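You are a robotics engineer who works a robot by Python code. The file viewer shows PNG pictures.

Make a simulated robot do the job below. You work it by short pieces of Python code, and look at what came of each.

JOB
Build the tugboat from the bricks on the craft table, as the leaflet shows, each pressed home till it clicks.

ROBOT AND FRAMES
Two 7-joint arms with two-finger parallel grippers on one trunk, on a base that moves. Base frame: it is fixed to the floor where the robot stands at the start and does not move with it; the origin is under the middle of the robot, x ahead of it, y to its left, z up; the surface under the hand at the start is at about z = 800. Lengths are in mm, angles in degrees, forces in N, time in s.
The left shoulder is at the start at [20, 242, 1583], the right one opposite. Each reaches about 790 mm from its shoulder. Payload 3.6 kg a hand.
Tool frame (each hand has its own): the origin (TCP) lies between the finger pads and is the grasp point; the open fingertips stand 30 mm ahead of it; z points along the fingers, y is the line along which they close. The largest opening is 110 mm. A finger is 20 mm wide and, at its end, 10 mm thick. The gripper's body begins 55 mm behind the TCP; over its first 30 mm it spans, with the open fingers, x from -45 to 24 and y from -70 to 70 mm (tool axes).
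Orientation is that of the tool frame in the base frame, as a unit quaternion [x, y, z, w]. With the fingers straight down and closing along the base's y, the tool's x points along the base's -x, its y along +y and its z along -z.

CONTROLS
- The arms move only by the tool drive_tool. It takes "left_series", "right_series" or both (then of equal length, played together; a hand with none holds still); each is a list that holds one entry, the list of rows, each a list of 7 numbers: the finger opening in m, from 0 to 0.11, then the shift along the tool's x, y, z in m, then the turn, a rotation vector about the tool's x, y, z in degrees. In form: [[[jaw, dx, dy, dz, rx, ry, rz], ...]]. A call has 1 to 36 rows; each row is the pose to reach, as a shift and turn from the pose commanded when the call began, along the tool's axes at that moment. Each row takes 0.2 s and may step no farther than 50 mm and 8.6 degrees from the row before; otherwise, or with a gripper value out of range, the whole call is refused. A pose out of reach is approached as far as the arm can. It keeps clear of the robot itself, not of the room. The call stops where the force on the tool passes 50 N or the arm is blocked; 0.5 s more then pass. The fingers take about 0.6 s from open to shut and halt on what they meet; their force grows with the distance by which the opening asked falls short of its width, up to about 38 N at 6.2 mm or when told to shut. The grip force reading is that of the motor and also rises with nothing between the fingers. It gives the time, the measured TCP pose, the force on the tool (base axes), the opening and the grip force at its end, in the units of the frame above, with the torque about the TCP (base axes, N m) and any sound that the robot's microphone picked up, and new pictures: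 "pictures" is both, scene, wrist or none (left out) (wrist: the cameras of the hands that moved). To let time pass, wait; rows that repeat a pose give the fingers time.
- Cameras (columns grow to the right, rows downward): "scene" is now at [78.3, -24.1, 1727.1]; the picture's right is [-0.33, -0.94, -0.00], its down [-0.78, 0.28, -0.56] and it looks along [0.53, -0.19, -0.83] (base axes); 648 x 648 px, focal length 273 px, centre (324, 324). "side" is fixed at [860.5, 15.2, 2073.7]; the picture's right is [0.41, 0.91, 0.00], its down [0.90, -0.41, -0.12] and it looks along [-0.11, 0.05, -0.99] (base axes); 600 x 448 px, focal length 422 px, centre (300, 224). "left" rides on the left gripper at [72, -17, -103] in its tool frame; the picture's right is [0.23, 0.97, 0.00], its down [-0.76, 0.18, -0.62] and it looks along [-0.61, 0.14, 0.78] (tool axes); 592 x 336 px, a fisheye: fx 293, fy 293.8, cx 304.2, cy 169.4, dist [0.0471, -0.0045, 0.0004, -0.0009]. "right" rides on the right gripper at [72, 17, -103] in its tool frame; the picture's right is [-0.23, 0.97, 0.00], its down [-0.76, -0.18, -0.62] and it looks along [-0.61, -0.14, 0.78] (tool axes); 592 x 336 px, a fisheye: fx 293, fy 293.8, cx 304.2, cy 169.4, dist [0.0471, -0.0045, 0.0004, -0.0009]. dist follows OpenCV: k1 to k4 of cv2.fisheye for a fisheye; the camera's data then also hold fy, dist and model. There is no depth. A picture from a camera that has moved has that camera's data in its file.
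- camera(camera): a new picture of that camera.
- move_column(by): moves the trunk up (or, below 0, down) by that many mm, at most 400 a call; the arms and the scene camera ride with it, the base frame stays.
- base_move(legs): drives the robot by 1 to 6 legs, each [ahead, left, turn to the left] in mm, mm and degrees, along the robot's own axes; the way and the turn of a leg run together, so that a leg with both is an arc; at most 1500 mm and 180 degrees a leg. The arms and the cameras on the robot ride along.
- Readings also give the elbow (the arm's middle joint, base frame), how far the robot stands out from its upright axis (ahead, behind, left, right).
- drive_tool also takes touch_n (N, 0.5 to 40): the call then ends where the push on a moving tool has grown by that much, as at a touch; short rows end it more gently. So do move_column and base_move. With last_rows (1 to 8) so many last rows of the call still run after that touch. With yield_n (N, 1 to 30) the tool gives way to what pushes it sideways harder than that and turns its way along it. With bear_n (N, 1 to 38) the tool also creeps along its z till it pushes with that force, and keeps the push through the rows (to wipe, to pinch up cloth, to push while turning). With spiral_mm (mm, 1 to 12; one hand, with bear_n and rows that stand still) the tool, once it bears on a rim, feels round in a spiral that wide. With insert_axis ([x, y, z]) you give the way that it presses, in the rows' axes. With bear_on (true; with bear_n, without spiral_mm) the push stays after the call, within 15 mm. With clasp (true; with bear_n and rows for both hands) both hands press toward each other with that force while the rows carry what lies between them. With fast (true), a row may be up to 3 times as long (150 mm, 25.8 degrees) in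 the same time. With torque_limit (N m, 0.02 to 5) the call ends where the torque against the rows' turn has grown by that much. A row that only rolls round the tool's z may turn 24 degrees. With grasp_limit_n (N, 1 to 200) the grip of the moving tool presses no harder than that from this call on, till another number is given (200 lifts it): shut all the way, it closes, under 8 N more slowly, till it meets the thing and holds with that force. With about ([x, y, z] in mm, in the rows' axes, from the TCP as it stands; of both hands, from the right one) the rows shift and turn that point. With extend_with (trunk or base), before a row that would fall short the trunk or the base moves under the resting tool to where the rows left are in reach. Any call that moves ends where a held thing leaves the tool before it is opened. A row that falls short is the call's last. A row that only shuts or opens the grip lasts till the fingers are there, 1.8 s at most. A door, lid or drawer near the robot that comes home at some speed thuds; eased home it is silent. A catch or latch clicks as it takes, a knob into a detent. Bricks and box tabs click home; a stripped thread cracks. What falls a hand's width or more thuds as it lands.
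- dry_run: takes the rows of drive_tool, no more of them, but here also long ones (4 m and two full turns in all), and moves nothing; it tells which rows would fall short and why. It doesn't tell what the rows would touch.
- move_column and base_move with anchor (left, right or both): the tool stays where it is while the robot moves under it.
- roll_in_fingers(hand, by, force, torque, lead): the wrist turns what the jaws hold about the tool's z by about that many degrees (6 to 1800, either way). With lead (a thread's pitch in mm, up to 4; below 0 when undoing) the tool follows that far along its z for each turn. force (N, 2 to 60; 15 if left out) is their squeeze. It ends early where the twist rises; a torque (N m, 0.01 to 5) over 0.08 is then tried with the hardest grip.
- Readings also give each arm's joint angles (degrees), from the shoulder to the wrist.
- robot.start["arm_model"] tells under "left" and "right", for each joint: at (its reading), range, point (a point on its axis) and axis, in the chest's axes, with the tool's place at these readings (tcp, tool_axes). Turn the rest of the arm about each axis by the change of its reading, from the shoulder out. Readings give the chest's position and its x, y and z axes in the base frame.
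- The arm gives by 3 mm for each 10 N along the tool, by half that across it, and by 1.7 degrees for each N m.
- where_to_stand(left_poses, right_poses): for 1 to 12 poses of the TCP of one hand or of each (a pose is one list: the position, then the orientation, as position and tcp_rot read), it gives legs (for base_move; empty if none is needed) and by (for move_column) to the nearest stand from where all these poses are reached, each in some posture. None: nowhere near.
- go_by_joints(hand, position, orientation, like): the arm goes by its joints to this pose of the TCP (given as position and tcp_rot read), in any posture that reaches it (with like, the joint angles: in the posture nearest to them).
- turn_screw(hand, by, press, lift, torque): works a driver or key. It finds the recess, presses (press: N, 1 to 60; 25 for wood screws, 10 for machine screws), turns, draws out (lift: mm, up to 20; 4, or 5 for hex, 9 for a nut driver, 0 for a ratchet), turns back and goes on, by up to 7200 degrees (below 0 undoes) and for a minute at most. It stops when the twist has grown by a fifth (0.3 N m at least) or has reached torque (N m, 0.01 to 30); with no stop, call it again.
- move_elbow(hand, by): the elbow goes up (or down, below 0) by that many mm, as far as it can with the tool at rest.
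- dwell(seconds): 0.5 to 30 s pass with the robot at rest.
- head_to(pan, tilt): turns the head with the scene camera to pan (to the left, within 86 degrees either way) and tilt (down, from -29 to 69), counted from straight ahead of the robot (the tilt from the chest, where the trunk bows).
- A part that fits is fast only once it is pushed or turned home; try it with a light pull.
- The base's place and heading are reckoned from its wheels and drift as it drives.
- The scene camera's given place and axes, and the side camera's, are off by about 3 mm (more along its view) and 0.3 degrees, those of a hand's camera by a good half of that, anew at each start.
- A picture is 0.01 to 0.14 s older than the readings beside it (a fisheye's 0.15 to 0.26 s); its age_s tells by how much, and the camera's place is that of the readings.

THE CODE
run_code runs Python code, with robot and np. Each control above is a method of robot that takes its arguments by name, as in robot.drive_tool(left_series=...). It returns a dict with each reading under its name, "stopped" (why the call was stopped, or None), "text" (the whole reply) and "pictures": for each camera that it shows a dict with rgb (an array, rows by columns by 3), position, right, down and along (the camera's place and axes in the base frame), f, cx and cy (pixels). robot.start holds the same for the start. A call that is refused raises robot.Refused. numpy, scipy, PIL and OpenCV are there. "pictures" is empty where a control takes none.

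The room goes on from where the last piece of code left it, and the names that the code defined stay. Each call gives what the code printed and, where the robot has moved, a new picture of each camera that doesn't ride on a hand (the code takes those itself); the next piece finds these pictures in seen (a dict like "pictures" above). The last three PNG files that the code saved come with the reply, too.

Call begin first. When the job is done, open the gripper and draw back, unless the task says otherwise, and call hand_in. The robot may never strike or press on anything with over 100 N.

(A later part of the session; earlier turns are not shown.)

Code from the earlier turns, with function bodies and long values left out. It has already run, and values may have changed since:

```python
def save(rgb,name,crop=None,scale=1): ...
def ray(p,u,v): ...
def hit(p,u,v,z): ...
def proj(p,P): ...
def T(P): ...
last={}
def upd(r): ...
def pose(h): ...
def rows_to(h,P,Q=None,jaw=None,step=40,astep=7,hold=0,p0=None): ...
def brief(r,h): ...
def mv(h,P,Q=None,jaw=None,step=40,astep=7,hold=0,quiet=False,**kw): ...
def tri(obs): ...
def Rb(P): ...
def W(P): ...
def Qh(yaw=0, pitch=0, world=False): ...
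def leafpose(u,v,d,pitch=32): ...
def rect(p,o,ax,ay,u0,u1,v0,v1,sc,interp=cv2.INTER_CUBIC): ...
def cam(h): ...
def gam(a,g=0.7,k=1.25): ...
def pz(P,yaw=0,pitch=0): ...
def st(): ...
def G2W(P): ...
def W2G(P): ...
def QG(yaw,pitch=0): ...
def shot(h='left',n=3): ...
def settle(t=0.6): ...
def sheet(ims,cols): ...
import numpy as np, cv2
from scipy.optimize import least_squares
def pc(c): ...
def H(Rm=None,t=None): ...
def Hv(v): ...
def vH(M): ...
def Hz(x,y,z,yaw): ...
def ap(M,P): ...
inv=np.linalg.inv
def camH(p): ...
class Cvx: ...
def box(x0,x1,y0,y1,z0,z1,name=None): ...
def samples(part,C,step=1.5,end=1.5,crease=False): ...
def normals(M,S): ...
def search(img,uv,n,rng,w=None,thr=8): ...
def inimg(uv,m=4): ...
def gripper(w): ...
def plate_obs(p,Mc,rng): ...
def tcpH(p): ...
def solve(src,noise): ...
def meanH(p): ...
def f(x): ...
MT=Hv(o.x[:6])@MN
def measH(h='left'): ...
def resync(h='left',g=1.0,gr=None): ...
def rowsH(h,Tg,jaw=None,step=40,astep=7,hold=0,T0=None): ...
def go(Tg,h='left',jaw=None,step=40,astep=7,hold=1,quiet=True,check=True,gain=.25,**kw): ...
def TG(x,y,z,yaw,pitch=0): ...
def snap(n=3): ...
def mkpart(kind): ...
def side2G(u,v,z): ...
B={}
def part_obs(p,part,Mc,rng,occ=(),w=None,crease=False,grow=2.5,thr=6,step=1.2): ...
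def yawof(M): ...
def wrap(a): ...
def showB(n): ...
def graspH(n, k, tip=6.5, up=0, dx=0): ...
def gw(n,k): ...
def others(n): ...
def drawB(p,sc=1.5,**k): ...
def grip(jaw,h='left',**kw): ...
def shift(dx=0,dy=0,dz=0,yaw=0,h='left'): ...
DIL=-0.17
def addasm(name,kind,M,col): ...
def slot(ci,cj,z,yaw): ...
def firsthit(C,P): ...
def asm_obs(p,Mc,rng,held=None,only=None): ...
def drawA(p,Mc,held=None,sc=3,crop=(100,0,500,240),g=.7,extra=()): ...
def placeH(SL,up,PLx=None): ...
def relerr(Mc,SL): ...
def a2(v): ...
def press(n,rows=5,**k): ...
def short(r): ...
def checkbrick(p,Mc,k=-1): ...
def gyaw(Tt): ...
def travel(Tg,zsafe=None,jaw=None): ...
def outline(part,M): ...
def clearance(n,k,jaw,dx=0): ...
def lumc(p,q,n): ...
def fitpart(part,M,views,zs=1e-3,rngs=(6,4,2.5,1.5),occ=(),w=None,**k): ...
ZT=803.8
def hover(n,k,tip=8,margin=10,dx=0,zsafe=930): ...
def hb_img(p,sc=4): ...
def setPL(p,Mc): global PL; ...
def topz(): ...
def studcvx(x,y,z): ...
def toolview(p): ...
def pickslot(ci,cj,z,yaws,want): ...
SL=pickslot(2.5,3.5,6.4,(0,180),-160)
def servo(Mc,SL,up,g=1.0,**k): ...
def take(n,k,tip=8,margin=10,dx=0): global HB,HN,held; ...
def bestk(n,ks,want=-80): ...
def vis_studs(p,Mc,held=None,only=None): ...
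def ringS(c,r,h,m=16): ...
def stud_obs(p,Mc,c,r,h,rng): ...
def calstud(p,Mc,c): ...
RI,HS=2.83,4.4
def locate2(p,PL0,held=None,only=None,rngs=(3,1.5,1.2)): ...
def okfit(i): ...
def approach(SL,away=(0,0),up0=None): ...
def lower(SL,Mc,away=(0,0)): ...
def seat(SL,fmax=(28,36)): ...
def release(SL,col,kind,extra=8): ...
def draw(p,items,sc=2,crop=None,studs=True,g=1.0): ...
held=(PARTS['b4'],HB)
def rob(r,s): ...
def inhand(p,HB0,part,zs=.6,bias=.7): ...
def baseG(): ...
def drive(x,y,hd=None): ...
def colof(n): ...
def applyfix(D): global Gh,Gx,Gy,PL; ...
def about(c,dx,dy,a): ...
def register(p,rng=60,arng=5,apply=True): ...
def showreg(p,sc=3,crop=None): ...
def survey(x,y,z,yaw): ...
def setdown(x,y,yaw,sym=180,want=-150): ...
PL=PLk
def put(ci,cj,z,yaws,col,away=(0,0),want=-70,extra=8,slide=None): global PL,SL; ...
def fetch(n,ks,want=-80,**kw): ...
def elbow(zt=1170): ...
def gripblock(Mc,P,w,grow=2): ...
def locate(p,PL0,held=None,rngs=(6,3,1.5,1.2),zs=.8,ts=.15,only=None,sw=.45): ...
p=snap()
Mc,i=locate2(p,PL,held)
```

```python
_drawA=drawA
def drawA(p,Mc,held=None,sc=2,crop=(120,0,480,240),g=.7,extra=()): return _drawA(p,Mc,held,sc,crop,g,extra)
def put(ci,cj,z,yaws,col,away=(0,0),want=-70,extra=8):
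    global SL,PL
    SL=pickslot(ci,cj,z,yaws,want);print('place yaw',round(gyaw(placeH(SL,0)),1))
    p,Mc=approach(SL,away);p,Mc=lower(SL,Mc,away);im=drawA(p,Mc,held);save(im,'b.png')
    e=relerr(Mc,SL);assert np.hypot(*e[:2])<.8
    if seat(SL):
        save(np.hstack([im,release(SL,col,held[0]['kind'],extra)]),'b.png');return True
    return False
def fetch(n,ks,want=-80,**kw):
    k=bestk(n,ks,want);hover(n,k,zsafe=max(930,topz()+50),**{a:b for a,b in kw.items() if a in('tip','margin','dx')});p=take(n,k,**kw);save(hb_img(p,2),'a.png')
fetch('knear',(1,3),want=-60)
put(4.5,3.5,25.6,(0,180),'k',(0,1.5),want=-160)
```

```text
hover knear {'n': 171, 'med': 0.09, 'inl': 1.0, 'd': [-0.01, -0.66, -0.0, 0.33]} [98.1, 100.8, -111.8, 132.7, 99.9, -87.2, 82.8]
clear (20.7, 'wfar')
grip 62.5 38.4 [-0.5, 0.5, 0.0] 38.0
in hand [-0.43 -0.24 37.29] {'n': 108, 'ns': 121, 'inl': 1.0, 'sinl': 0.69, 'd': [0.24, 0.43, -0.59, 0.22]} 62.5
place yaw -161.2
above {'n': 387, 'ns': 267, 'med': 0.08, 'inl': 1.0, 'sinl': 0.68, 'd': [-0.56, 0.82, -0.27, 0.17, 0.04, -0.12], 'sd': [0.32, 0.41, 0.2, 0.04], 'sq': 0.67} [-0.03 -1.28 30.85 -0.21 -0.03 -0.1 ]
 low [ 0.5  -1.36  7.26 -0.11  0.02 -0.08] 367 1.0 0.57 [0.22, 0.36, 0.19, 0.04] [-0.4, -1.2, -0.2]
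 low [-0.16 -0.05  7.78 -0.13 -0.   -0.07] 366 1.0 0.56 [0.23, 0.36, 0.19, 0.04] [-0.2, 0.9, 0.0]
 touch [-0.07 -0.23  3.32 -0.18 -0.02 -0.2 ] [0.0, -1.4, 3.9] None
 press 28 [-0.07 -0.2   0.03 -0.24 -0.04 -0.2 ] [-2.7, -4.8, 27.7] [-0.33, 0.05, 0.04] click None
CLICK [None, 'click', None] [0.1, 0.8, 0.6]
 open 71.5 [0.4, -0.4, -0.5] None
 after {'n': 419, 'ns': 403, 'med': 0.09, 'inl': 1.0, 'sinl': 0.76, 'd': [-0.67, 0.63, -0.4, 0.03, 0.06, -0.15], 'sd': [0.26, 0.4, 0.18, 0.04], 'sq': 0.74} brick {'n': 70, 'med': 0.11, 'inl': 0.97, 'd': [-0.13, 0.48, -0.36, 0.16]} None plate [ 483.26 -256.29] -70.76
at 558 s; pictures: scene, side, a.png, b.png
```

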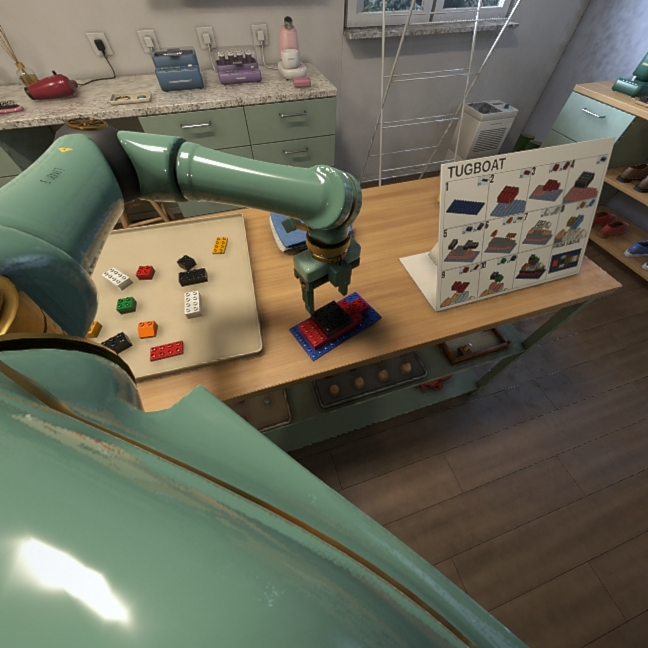

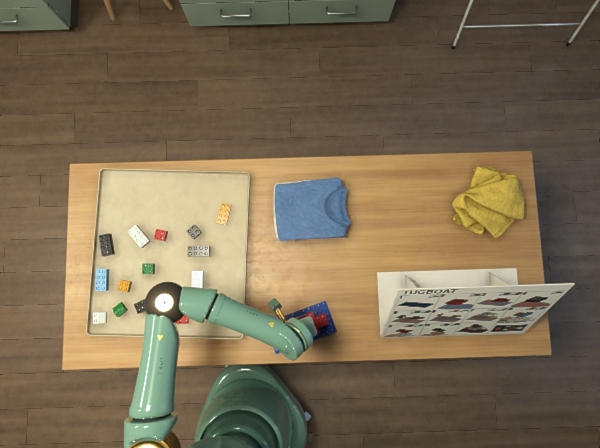

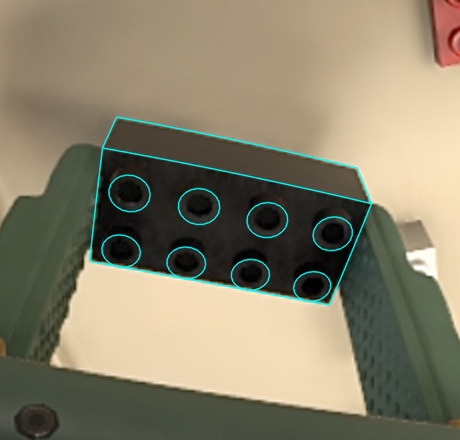

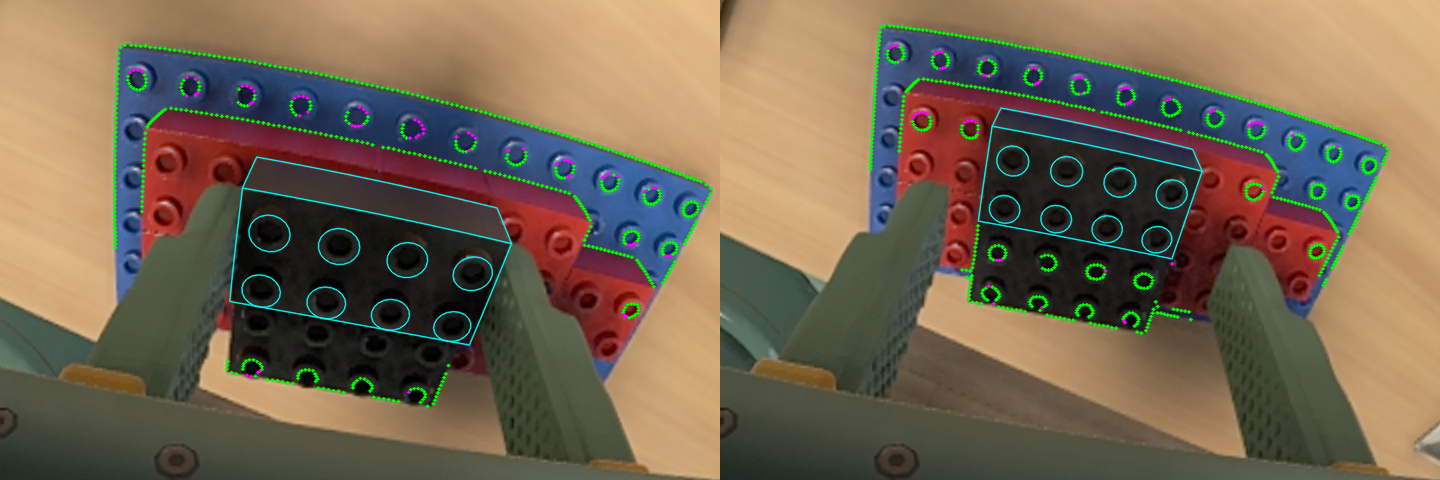

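```python
fetch('kfar',(1,3),want=-40)
put(1.5,2.5,25.6,(90,270),'k',(-1.5,0))
```

```text
hover kfar {'n': 174, 'med': 0.1, 'inl': 0.99, 'd': [1.36, 1.13, -0.0, 0.12]} [88.2, 93.9, -96.7, 94.2, 114.5, -85.8, 76.6]
clear (32.2, 'k2')
grip 62.4 37.5 [0.0, 0.3, -1.0] 38.6
in hand [ 0.46 -0.21 36.99] {'n': 109, 'ns': 125, 'inl': 1.0, 'sinl': 0.65, 'd': [0.21, -0.46, -0.29, 0.13]} 62.4
place yaw -70.9
above {'n': 253, 'ns': 234, 'med': 0.07, 'inl': 0.99, 'sinl': 0.71, 'd': [0.53, -0.01, -0.05, -0.06, -0.02, -0.06], 'sd': [0.38, 0.29, 0.24, 0.05], 'sq': 0.69} [ 0.53 -1.39 31.59  0.08  0.09  0.22]
 low [ 0.31 -1.59  6.92  0.01  0.02 -0.38] 158 0.96 0.57 [0.42, 0.32, 0.23, 0.09] [0.2, 0.7, 0.0]
 low [0.01 0.2  6.45 0.04 0.11 0.19] 162 0.98 0.57 [0.41, 0.32, 0.22, 0.09] [-0.3, -0.1, 0.0]
 touch [-0.1  -0.08  3.39  0.02  0.02  0.  ] [0.1, 1.2, 4.1] None
 press 28 [-0.04  0.01 -0.07 -0.07  0.12 -0.05] [-3.7, -4.5, 26.4] [-0.21, -0.03, 0.01] click None
CLICK [None, 'click', None] [0.5, 1.4, 3.6]
 open 71.4 [-0.1, 0.0, -0.5] None
 after {'n': 402, 'ns': 466, 'med': 0.08, 'inl': 0.98, 'sinl': 0.83, 'd': [-0.86, -0.7, 0.07, -0.12, 0.05, -0.15], 'sd': [0.29, 0.25, 0.2, 0.04], 'sq': 0.78} brick {'n': 67, 'med': 0.11, 'inl': 0.87, 'd': [0.05, 0.3, 0.21, 0.01]} None plate [ 483.37 -255.75] -70.67
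at 587 s; pictures: scene, side, a.png, b.png
```

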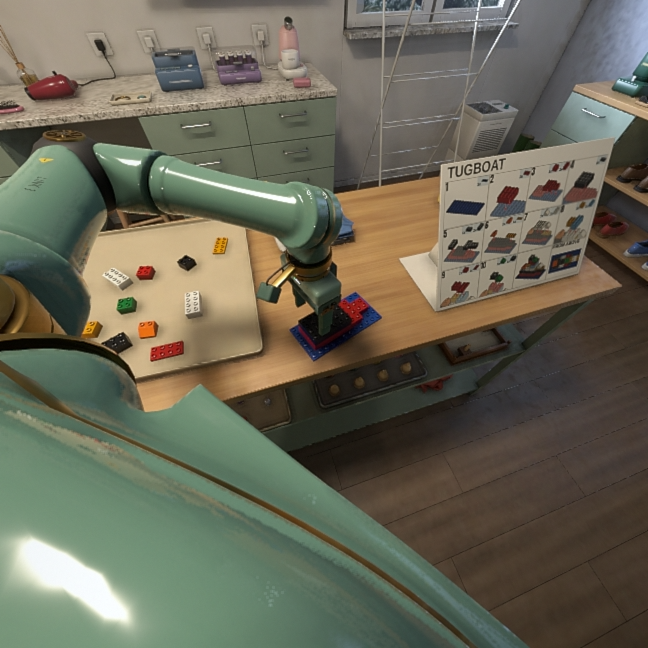

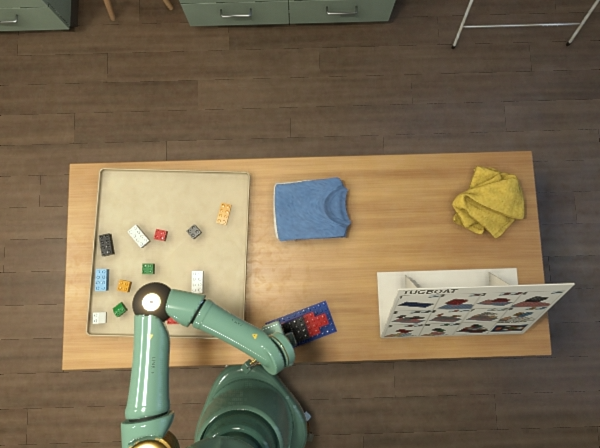

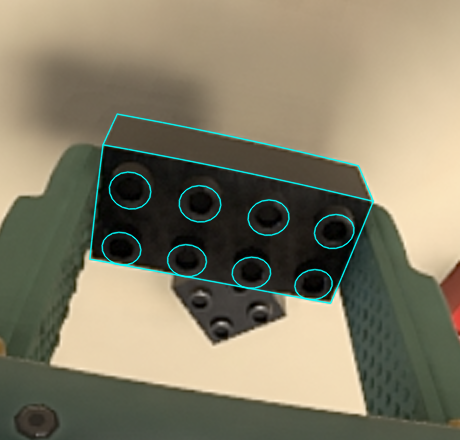

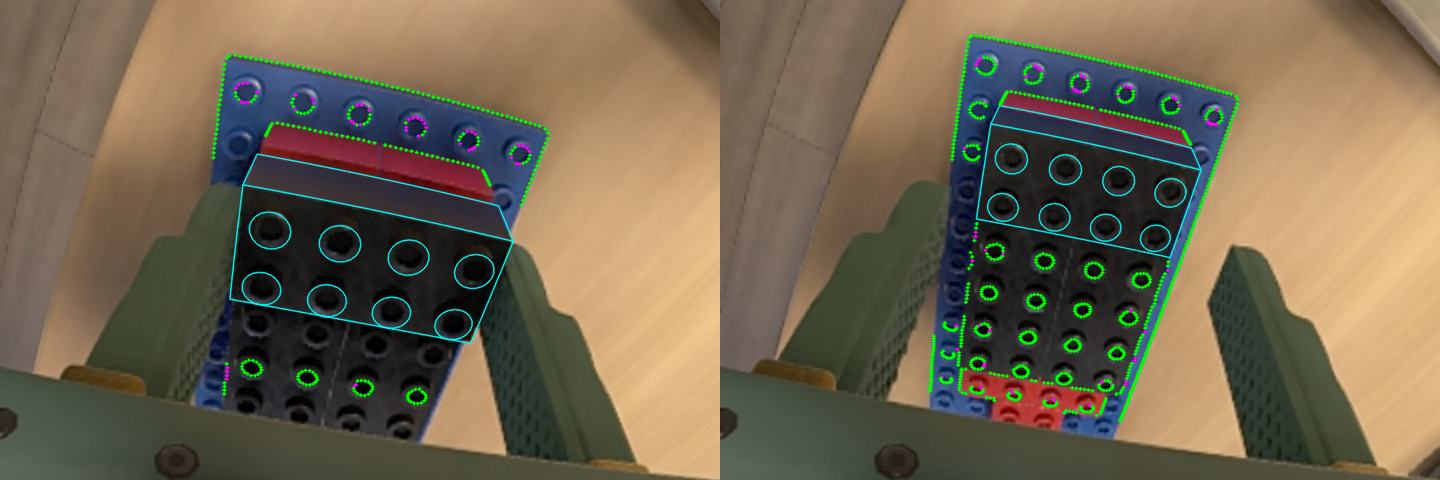

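```python
fetch('kleft',(1,3),want=-60)
put(7.5,2.5,25.6,(90,270),'k',(1.5,0))
```

```text
hover kleft {'n': 174, 'med': 0.09, 'inl': 1.0, 'd': [1.0, 0.62, -0.0, -0.64]} [101.2, 109.3, -111.3, 61.1, 124.2, -86.1, -51.2]
clear (17.6, 'rim')
grip 62.2 38.2 [-0.7, -0.4, 0.7] 37.7
in hand [ 0.35 -0.27 36.65] {'n': 109, 'ns': 125, 'inl': 1.0, 'sinl': 0.58, 'd': [0.27, -0.35, 0.05, 0.36]} 62.2
place yaw -71.0
above {'n': 146, 'ns': 177, 'med': 0.07, 'inl': 0.97, 'sinl': 0.72, 'd': [-0.63, 0.49, 0.09, -0.01, 0.01, -0.11], 'sd': [0.37, 0.26, 0.2, 0.1], 'sq': 0.66} [ 0.7   1.97 31.41 -0.07  0.07  0.08]
 low [ 0.12  2.1   7.54 -0.15 -0.03  0.11] 71 0.94 0.64 [0.22, 0.29, 0.29, 0.13] [0.3, -0.6, -1.0]
 low [-0.38  0.29  6.   -0.11 -0.03  0.14] 78 0.95 0.63 [0.21, 0.27, 0.27, 0.1] [-0.4, 0.0, 0.7]
 low [ 0.34  0.2   6.5  -0.15 -0.   -0.37] 75 0.95 0.57 [0.2, 0.28, 0.28, 0.1] [0.1, 0.0, 0.0]
 touch [ 0.04  0.38  3.05 -0.02 -0.01  0.07] [0.2, 1.3, 4.0] None
 press 28 [ 0.1   0.49 -0.44  0.08  0.01  0.14] [-2.0, -3.3, 29.0] [-0.2, 0.04, 0.01] click None
CLICK [None, 'click', None] [-0.7, 1.4, 2.3]
 open 71.4 [-0.4, 0.6, 0.2] None
 after {'n': 242, 'ns': 331, 'med': 0.08, 'inl': 0.98, 'sinl': 0.87, 'd': [-0.03, 0.25, -0.29, 0.1, 0.15, -0.15], 'sd': [0.27, 0.27, 0.21, 0.05], 'sq': 0.82} brick {'n': 84, 'med': 0.18, 'inl': 0.89, 'd': [-0.03, 0.37, -0.36, -0.14]} None plate [ 483.74 -256.32] -71.1
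at 618 s; pictures: scene, side, a.png, b.png
```

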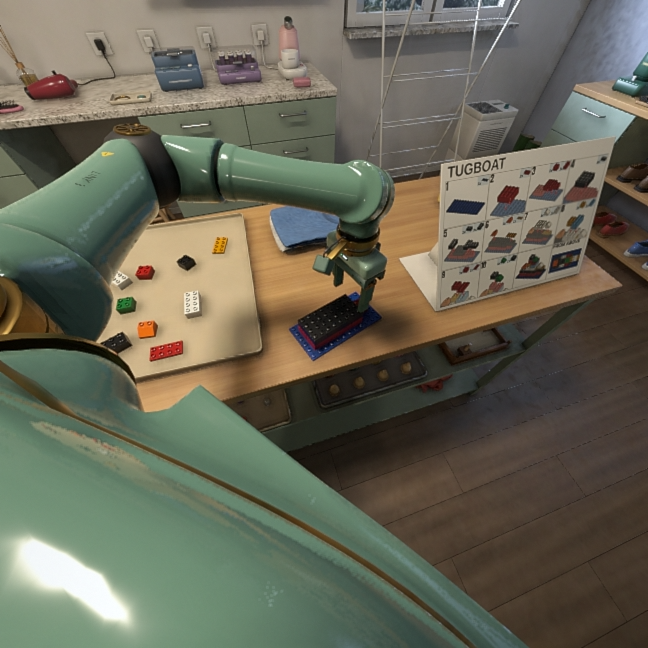

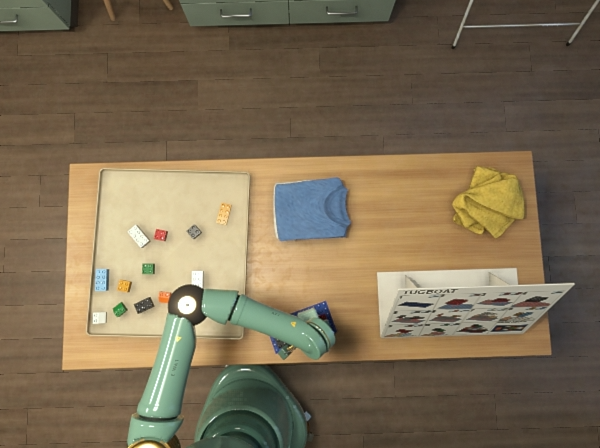

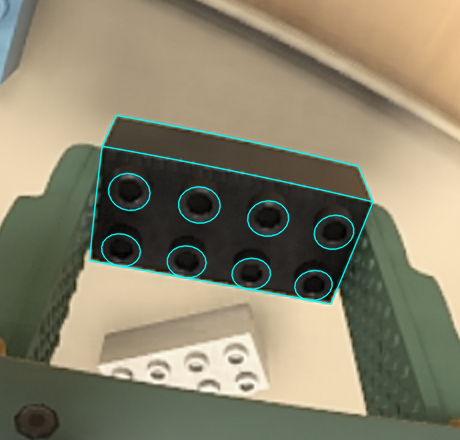

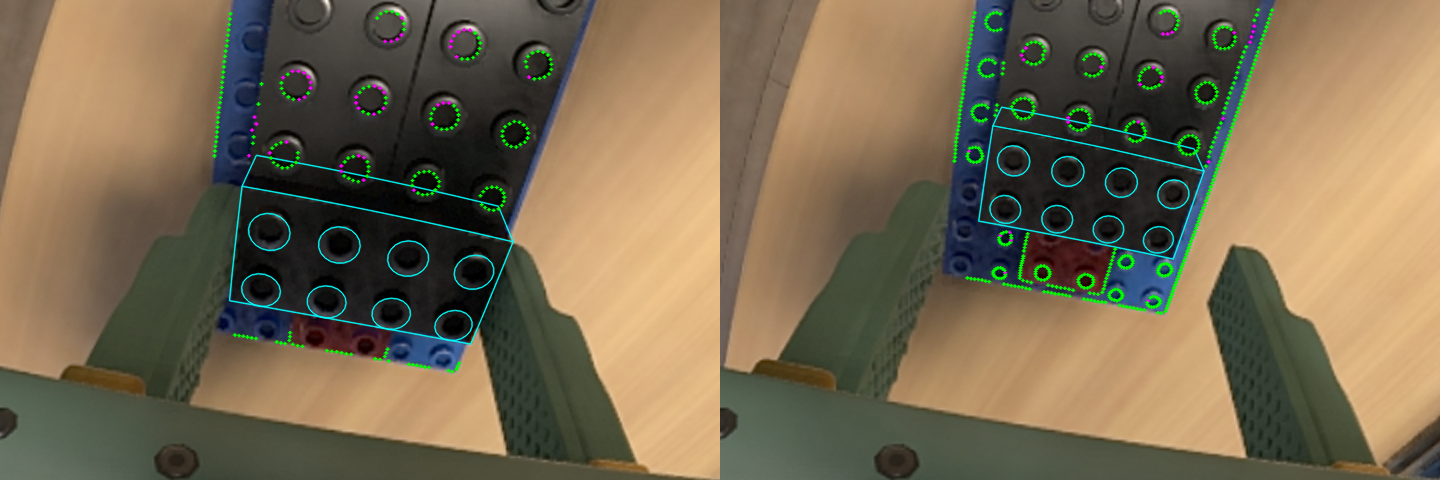

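```python
print(showB('k3'))
fetch('k3',(0,),dx=-6)
put(10,2.5,25.6,(0,180),'k',(1.5,0))
```

```text
[554.2, 204.9, 804.2, -64.7]
hover k3 {'n': 140, 'med': 0.14, 'inl': 0.84, 'd': [1.34, -0.31, -0.0, -0.23]} [101.2, 137.6, -108.9, 123.5, 105.8, -90.9, 1.1]
clear (27.3, 'y2')
grip 30.2 38.5 [-0.7, 0.2, 0.0] 37.7
in hand [-6.35 -0.2  36.91] {'n': 73, 'ns': 86, 'inl': 1.0, 'sinl': 0.69, 'd': [0.35, -0.2, -0.21, 0.54]} 30.2
place yaw -71.6
above {'n': 169, 'ns': 193, 'med': 0.08, 'inl': 0.98, 'sinl': 0.68, 'd': [-0.45, 0.24, 0.11, 0.04, -0.0, -0.09], 'sd': [0.35, 0.26, 0.2, 0.09], 'sq': 0.63} [ 2.33 -0.14 32.16  0.08  0.03  0.09]
 low [ 1.25 -0.22  6.46  0.04 -0.01 -0.4 ] 124 0.94 0.6 [0.3, 0.23, 0.18, 0.09] [0.6, 0.7, -0.3]
 low [ 0.95  0.54  5.94 -0.03 -0.01  0.1 ] 124 0.94 0.5 [0.3, 0.23, 0.18, 0.09] [-0.7, -0.4, 0.1]
 low [0.03 0.03 6.42 0.02 0.03 0.16] 78 0.95 0.66 [0.33, 0.27, 0.27, 0.11] [-0.1, -0.1, 0.3]
 touch [ 0.28 -0.07  2.92  0.08 -0.16  0.11] [-0.8, 0.8, 5.2] None
 press 28 [ 0.54 -0.11 -0.61  0.05 -0.27  0.15] [-2.9, -1.5, 26.2] [-0.2, 0.03, -0.02] click None
CLICK [None, 'click', None] [-0.4, -0.6, 2.4]
 open 39.6 [-0.5, 0.3, -0.4] None
 after {'n': 155, 'ns': 212, 'med': 0.06, 'inl': 0.94, 'sinl': 0.84, 'd': [-1.04, 0.05, 0.14, -0.05, 0.1, -0.05], 'sd': [0.34, 0.28, 0.21, 0.09], 'sq': 0.79} brick {'n': 73, 'med': 0.1, 'inl': 1.0, 'd': [0.94, 0.06, -1.2, -0.22]} None plate [ 483.4  -255.72] -71.02
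at 647 s; pictures: scene, side, a.png, b.png
```

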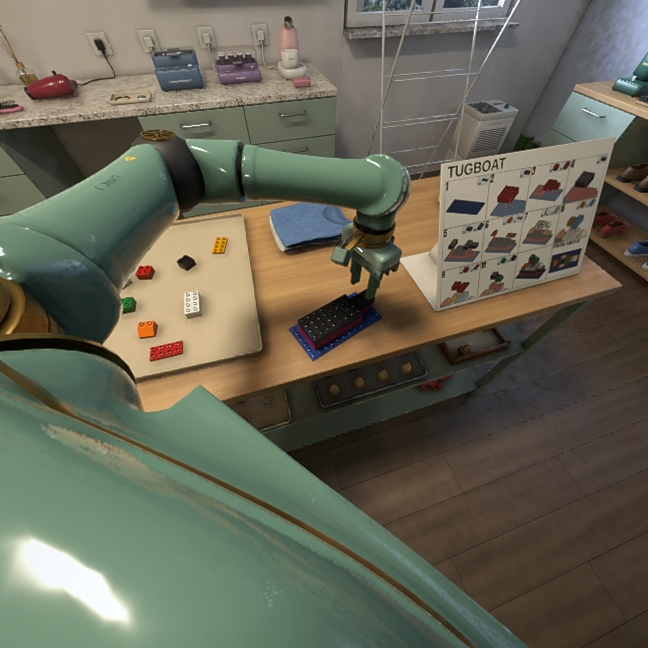

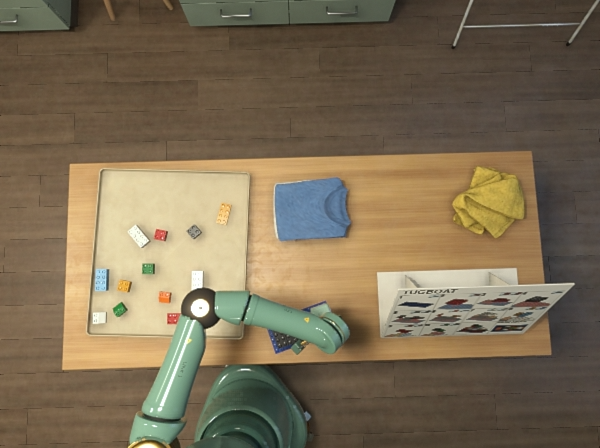

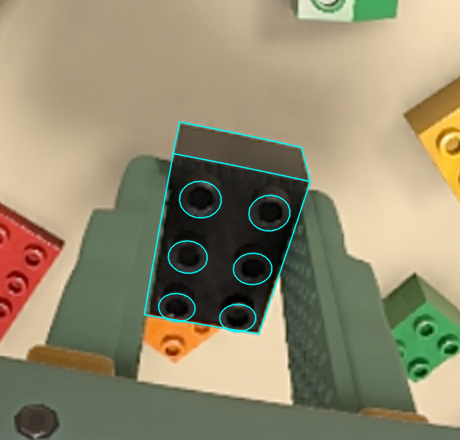

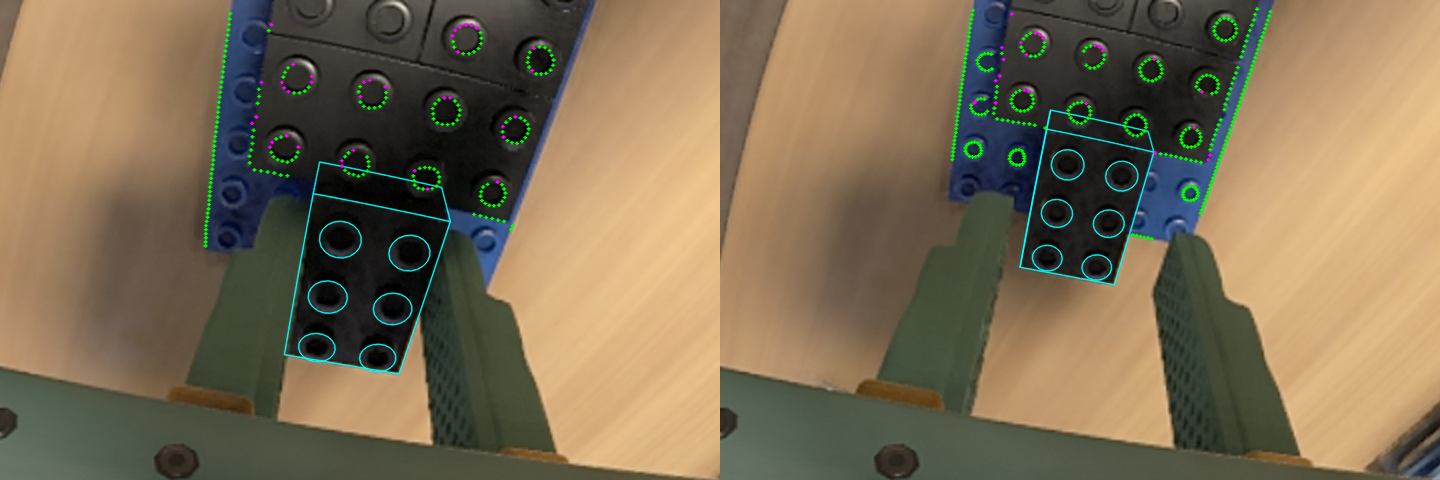

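```python
fetch('oslope',(2,),tip=8)
put(1.5,2.5,44.8,(180,),'o')
```

```text
hover oslope {'n': 100, 'med': 0.1, 'inl': 1.0, 'd': [0.61, 0.63, 0.0, 0.16]} [96.0, 123.9, -107.9, 123.2, 104.6, -85.0, 69.6]
clear (31.8, 'rplate')
grip 30.7 38.0 [-0.5, -0.1, 1.1] 37.6
in hand [ 0.59 -0.3  37.38] {'n': 47, 'ns': 30, 'inl': 1.0, 'sinl': 0.93, 'd': [0.59, 0.3, -0.68, 0.31]} 30.7
place yaw -71.3
above {'n': 261, 'ns': 152, 'med': 0.08, 'inl': 0.98, 'sinl': 0.64, 'd': [0.04, 0.29, -0.01, -0.07, -0.13, -0.05], 'sd': [0.38, 0.35, 0.22, 0.07], 'sq': 0.61} [-0.94  0.1  16.1  -0.05  0.05  0.25]
above [-0.42  0.05 16.29 -0.03  0.05  0.25]
 low [ 0.42 -0.24  6.72 -0.02  0.03 -0.25] 245 1.0 0.44 [0.39, 0.35, 0.22, 0.08] [0.6, -0.6, 0.8]
 low [ 0.4  -0.24  6.72 -0.01  0.02 -0.26] 245 1.0 0.46 [0.39, 0.35, 0.22, 0.08] [-0.2, -0.7, 0.0]
 low [ 0.39 -0.24  6.72 -0.02  0.01 -0.26] 245 1.0 0.46 [0.39, 0.35, 0.22, 0.08] [0.7, -0.5, 0.1]
 low [ 0.01 -0.28  6.29 -0.07 -0.02  0.24] 246 1.0 0.51 [0.38, 0.34, 0.21, 0.08] [0.2, 0.2, -0.5]
 touch [-0.43 -0.09  4.41 -0.12 -0.09  0.21] [-1.2, 0.1, 4.4] None
 press 28 [ 0.04  0.02  0.09 -0.16  0.36  0.19] [-3.6, -4.8, 27.5] [0.02, 0.03, -0.03] click None
CLICK [None, 'click', None] [-0.4, 1.8, 2.6]
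 open 39.4 [1.0, 0.3, 0.7] None
 after {'n': 337, 'ns': 356, 'med': 0.08, 'inl': 0.96, 'sinl': 0.78, 'd': [1.08, 0.24, 0.14, -0.05, -0.06, -0.13], 'sd': [0.41, 0.33, 0.24, 0.05], 'sq': 0.72} brick {'n': 63, 'med': 0.1, 'inl': 1.0, 'd': [-0.17, -0.07, -0.45, 0.07]} None plate [ 483.79 -257.26] -70.96
at 677 s; pictures: scene, side, a.png, b.png
```

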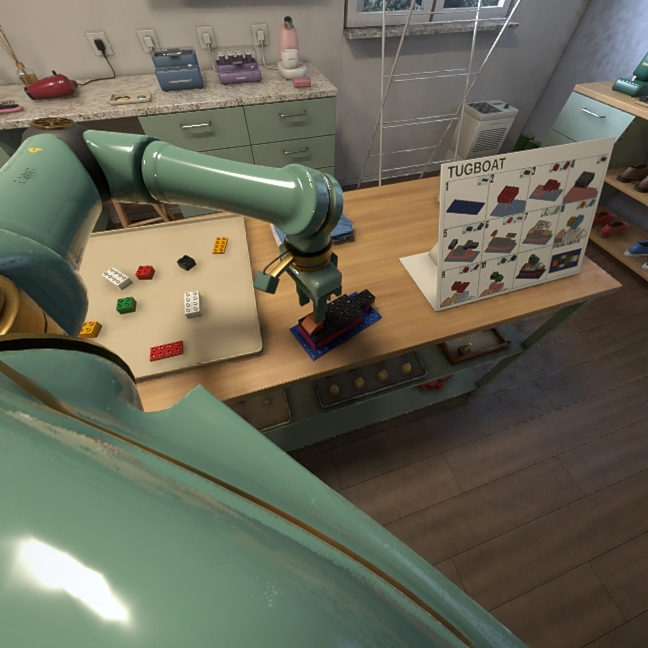

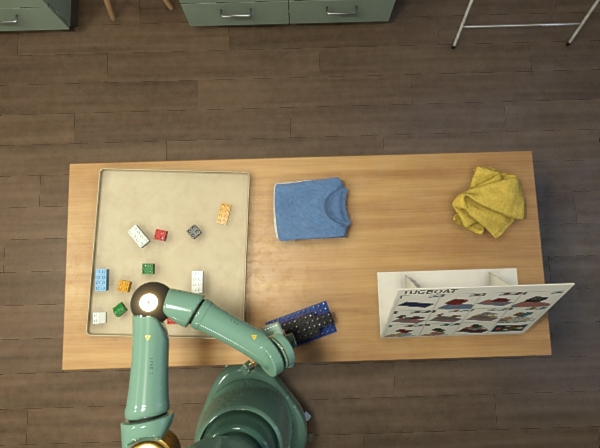

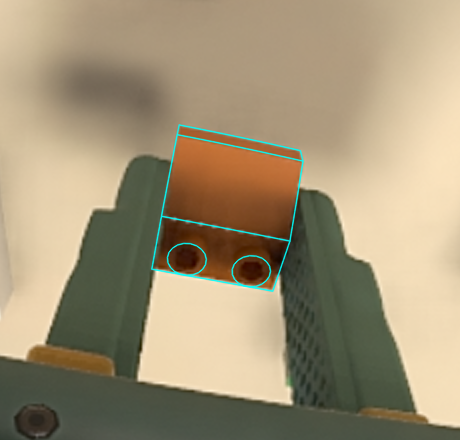

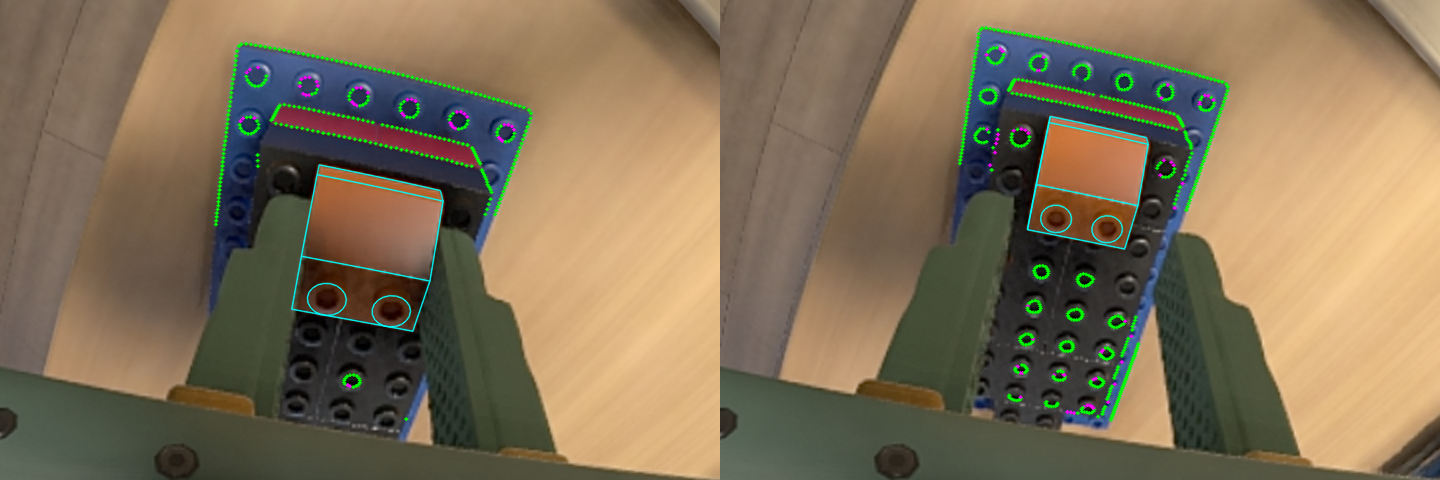

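```python
travel(TG(700,-20,930,-14),950)
B['yplate']['M'][2,3]=ZT
print(robot.dry_run(left_series=[rowsH('left',graspH('yplate',2,1.0))])['text'])
r=upd(robot.move_column(by=-50,anchor='both'));resync(g=.6);print(r['stopped']);st()
print(robot.dry_run(left_series=[rowsH('left',graspH('yplate',2,1.0))])['text'])
fetch('yplate',(2,),tip=1.8)
```

```text
every row is in reach
None
base [1412.5, -494.2, 99.5] out [465.0, 304.0, 622.0, 608.0] chest [  76.7    1.  1123.1] bow 12.3 trav [-233.0, 530.0]
  left [406.1 535.6 929.1] elb [ 118.2  552.6 1118. ] [95.2, 91.6, -82.9, 101.3, 125.5, -109.4, 82.2]
  right [ 328.1 -300.8 1019.7] elb [ 190.7 -538.5 1123. ] [95.0, 77.1, -58.8, 141.0, 158.6, -135.0, 116.4]
every row is in reach
hover yplate {'n': 128, 'med': 0.18, 'inl': 0.98, 'd': [0.33, 0.29, -0.0, -0.01]} [91.9, 72.1, -85.5, 58.1, 121.4, -101.1, 54.3]
clear (36.1, 'rim')
grip 30.6 38.0 [1.2, 0.8, 0.8] 31.8
in hand [ 0.92 -0.3  30.49] {'n': 75, 'ns': 117, 'inl': 1.0, 'sinl': 0.73, 'd': [0.92, 0.3, 0.01, 0.02]} 30.6
at 690 s; pictures: scene, side, a.png
```

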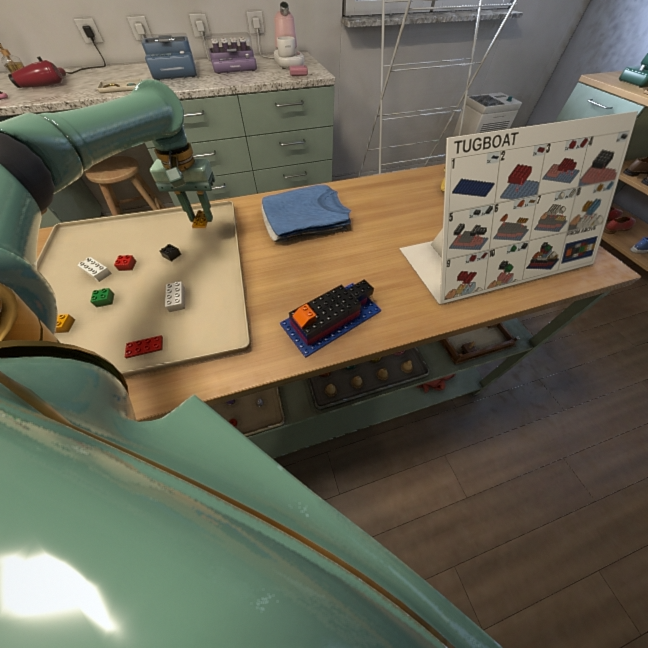

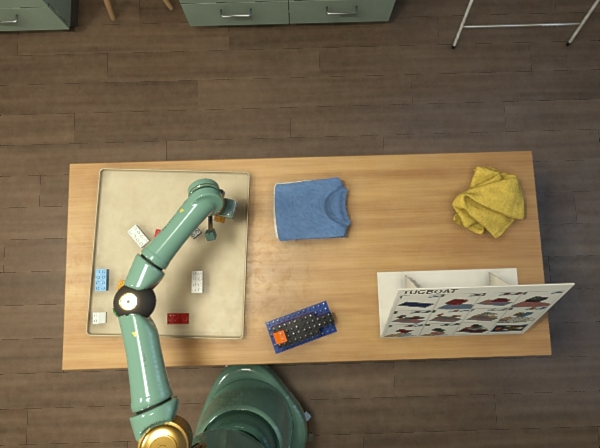

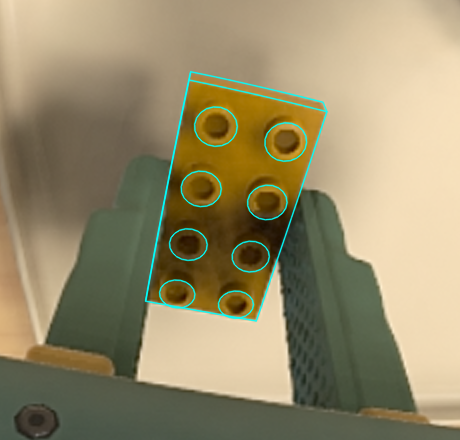

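```python
travel(TG(620,-80,950,-40),950)
r=upd(robot.move_column(by=70,anchor='both'));resync(g=.6);print(r['stopped'],r['left_gripper_width']);st()
put(9.5,2.5,44.8,(0,180),'y')
```

```text
None 30.6
base [1412.5, -494.2, 99.5] out [460.0, 304.0, 612.0, 607.0] chest [  52.8    0.9 1189.6] bow 8.3 trav [-303.0, 460.0]
  left [402.1 435.1 948.6] elb [ 140.2  548.2 1179.7] [93.1, 82.9, -93.2, 112.0, 116.6, -99.4, 71.3]
  right [ 328.7 -301.  1019.1] elb [ 169.8 -537.5 1162.4] [77.1, 76.3, -61.6, 139.4, 135.2, -122.7, 104.4]
place yaw -71.0
above {'n': 146, 'ns': 123, 'med': 0.06, 'inl': 0.93, 'sinl': 0.83, 'd': [-0.68, 0.36, -1.1, 0.1, -0.03, -0.07], 'sd': [0.4, 0.31, 0.23, 0.1], 'sq': 0.8} [-0.22  0.76 32.8  -0.03  0.22 -0.2 ]
 low [-0.36  0.22  6.91 -0.05  0.14  0.28] 121 0.99 0.63 [0.33, 0.28, 0.2, 0.09] [0.4, 1.2, -1.0]
 touch [-0.12  0.14  3.81 -0.05  0.11  0.16] [-1.3, -0.3, 5.6] None
 press 28 [-0.12  0.08  0.37 -0.11  0.2   0.07] [-4.3, -5.8, 27.9] [-0.22, 0.06, -0.06] click None
CLICK [None, 'click', None] [1.7, 0.3, 3.4]
 open 39.6 [0.2, -0.3, 0.7] None
 after {'n': 154, 'ns': 173, 'med': 0.06, 'inl': 0.96, 'sinl': 0.83, 'd': [0.19, 0.9, -0.1, 0.02, 0.05, -0.11], 'sd': [0.37, 0.34, 0.24, 0.09], 'sq': 0.75} brick {'n': 68, 'med': 0.08, 'inl': 0.99, 'd': [-0.97, -0.12, -1.06, 0.06]} None plate [ 483.13 -257.09] -70.98
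at 709 s; pictures: scene, side, b.png
```

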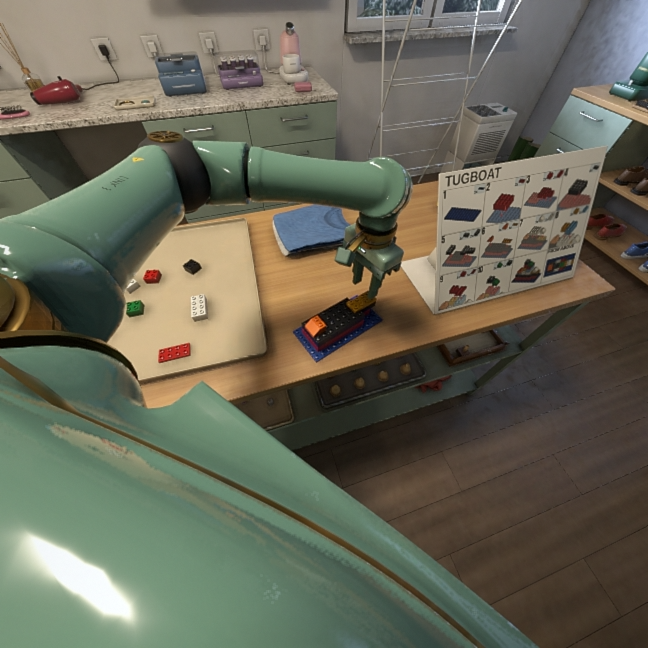

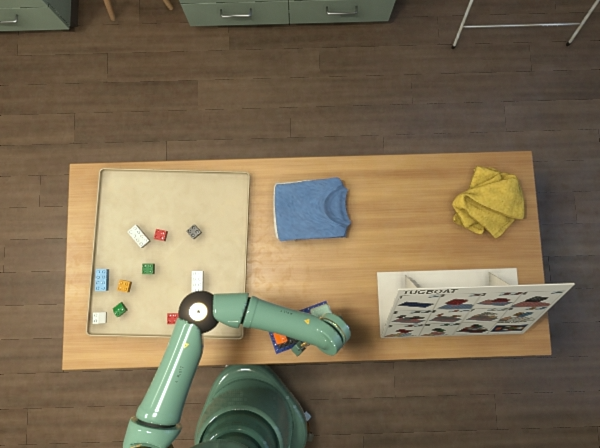

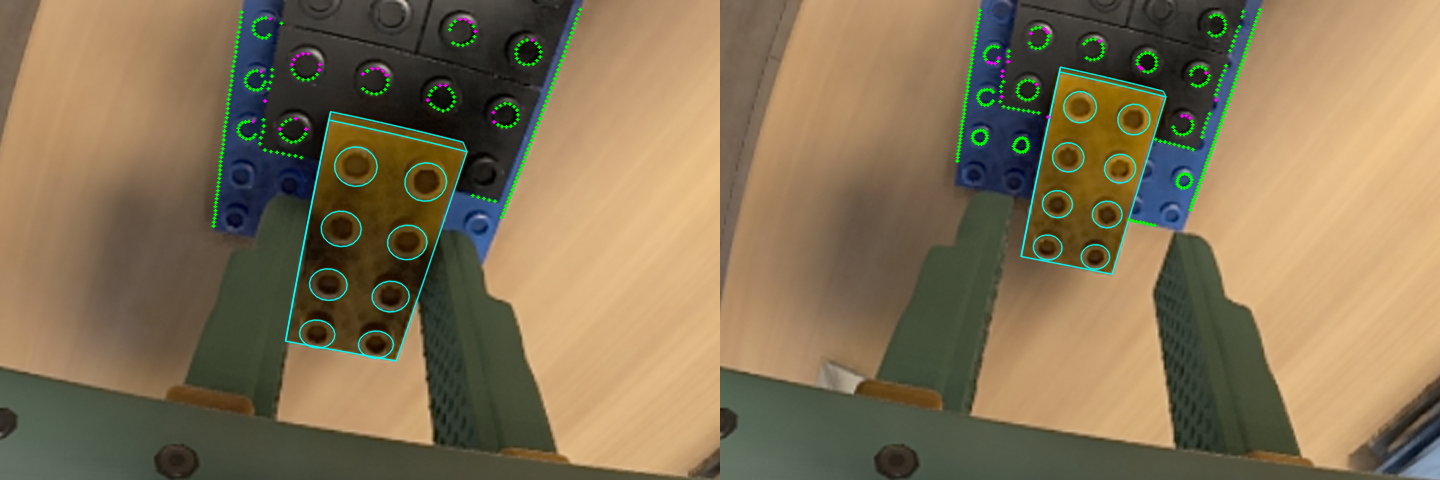

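```python
fetch('wfar',(1,3),want=-80)
put(6.5,2.5,44.8,(90,270),'w',(-1.3,0))
```

```text
hover wfar {'n': 155, 'med': 0.18, 'inl': 0.86, 'd': [0.62, 1.9, -0.0, 0.59]} [83.1, 100.4, -100.6, 113.8, 103.8, -77.7, -1.8]
clear (47.0, 'rplate')
grip 62.3 37.9 [-0.7, 0.1, 0.2] 37.7
in hand [-0.05 -0.29 37.24] {'n': 109, 'ns': 124, 'inl': 0.99, 'sinl': 0.71, 'd': [0.29, 0.05, -0.54, -0.18]} 62.3
place yaw -70.8
above {'n': 162, 'ns': 225, 'med': 0.1, 'inl': 0.95, 'sinl': 0.74, 'd': [-0.4, 0.85, -0.2, 0.07, 0.09, -0.14], 'sd': [0.36, 0.29, 0.23, 0.07], 'sq': 0.69} [ 1.13 -1.12 31.92 -0.09  0.19 -0.15]
above [ 0.41 -1.48 31.55 -0.11  0.21 -0.13]
 low [-0.95 -1.13  6.81 -0.11  0.14  0.37] 185 0.96 0.64 [0.21, 0.21, 0.18, 0.05] [-0.8, 0.0, -0.2]
 low [-0.14  0.08  6.16 -0.15  0.18 -0.11] 183 0.97 0.64 [0.22, 0.21, 0.18, 0.05] [0.0, 0.1, -0.2]
 touch [ 0.08  0.24  3.59 -0.08  0.26  0.03] [-0.7, 0.0, 4.3] None
 press 28 [ 0.06  0.28  0.2  -0.1   0.24  0.02] [-1.4, -3.1, 29.4] [-0.26, 0.05, 0.02] click None
CLICK [None, 'click', None] [-1.2, 0.0, 3.5]
 open 71.4 [0.4, -0.7, -0.4] None
 after {'n': 262, 'ns': 281, 'med': 0.09, 'inl': 0.97, 'sinl': 0.85, 'd': [0.14, 0.93, -0.03, 0.03, 0.07, -0.08], 'sd': [0.32, 0.27, 0.23, 0.05], 'sq': 0.79} brick {'n': 124, 'med': 0.11, 'inl': 0.98, 'd': [-0.01, 0.39, -0.45, -0.07]} None plate [ 484.19 -256.76] -71.06
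at 737 s; pictures: scene, side, a.png, b.png
```

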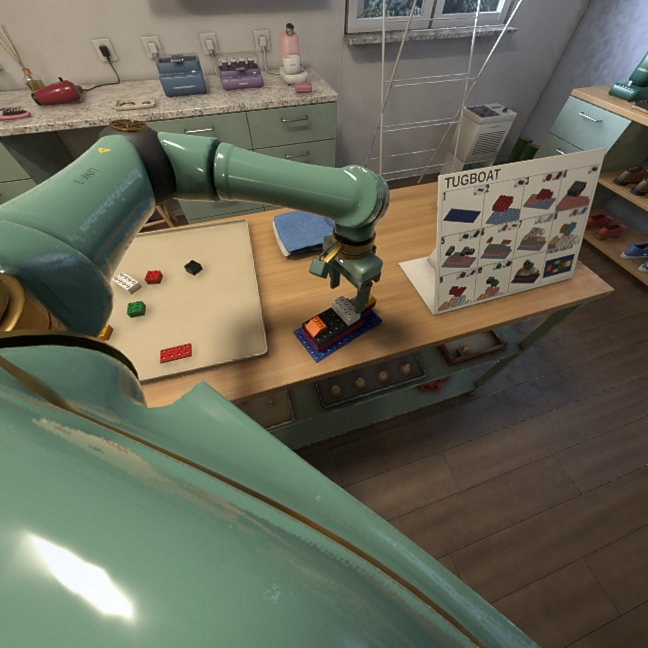

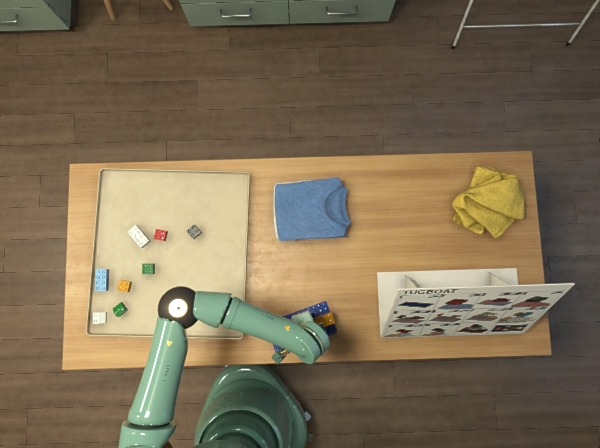

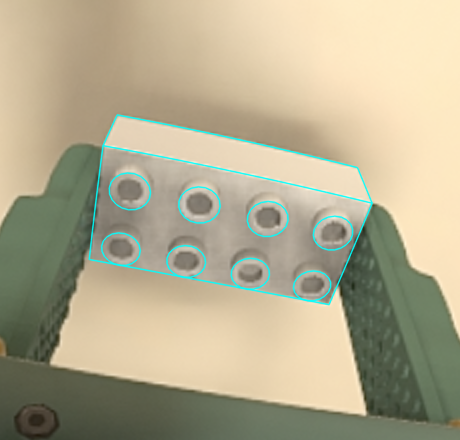

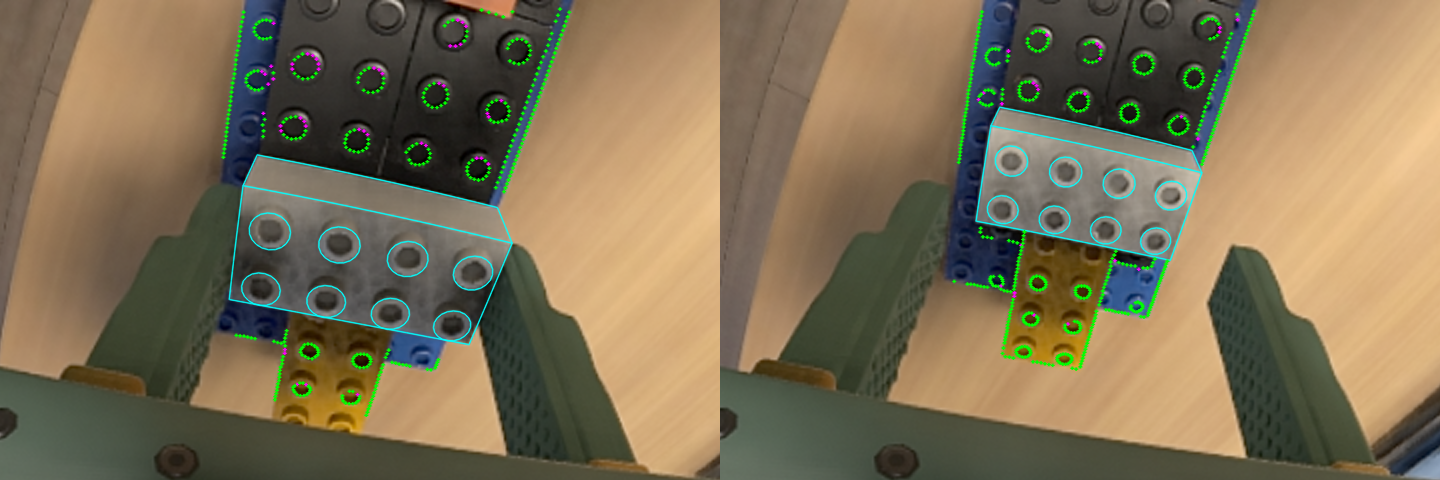

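```python
fetch('w2',(1,3),want=-60)
put(4.5,2.5,44.8,(90,270),'w',(-1.5,0))
```

```text
hover w2 {'n': 173, 'med': 0.14, 'inl': 0.97, 'd': [1.24, 0.09, -0.0, -0.19]} [86.2, 98.7, -106.4, 66.2, 125.7, -76.9, -12.0]
clear (19.4, 'r2a')
grip 62.6 37.5 [0.7, -0.9, -0.5] 37.4
in hand [-0.14 -0.27 36.91] {'n': 109, 'ns': 128, 'inl': 1.0, 'sinl': 0.75, 'd': [0.27, 0.14, -0.21, -0.2]} 62.6
place yaw -70.9
above {'n': 284, 'ns': 198, 'med': 0.12, 'inl': 0.95, 'sinl': 0.81, 'd': [-0.32, -0.23, -0.33, -0.03, 0.19, -0.08], 'sd': [0.19, 0.2, 0.2, 0.04], 'sq': 0.72} [-0.28 -1.51 31.74 -0.45 -0.03 -0.07]
 low [-0.26 -1.38  6.53 -0.45 -0.03 -0.06] 225 0.93 0.63 [0.19, 0.17, 0.16, 0.06] [0.1, -0.4, -0.6]
 low [ 0.24 -0.08  7.08 -0.46 -0.05 -0.08] 242 0.93 0.62 [0.15, 0.17, 0.16, 0.05] [0.3, -0.8, -1.0]
 touch [ 0.03  0.    3.64 -0.54  0.03  0.1 ] [-1.1, -0.9, 4.8] None
 press 28 [ 0.03  0.06  0.25 -0.17  0.23  0.11] [-3.2, -4.8, 27.5] [-0.17, 0.06, 0.05] click None
CLICK [None, 'click', None] [0.9, -1.9, 2.3]
 open 71.7 [0.7, 0.2, -0.1] None
 after {'n': 315, 'ns': 382, 'med': 0.12, 'inl': 0.95, 'sinl': 0.88, 'd': [0.63, -0.64, 0.14, 0.09, 0.16, -0.07], 'sd': [0.2, 0.2, 0.21, 0.04], 'sq': 0.81} brick {'n': 73, 'med': 0.1, 'inl': 0.99, 'd': [0.01, 0.42, -0.04, -0.17]} None plate [ 482.86 -258.25] -71.13
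at 765 s; pictures: scene, side, a.png, b.png
```

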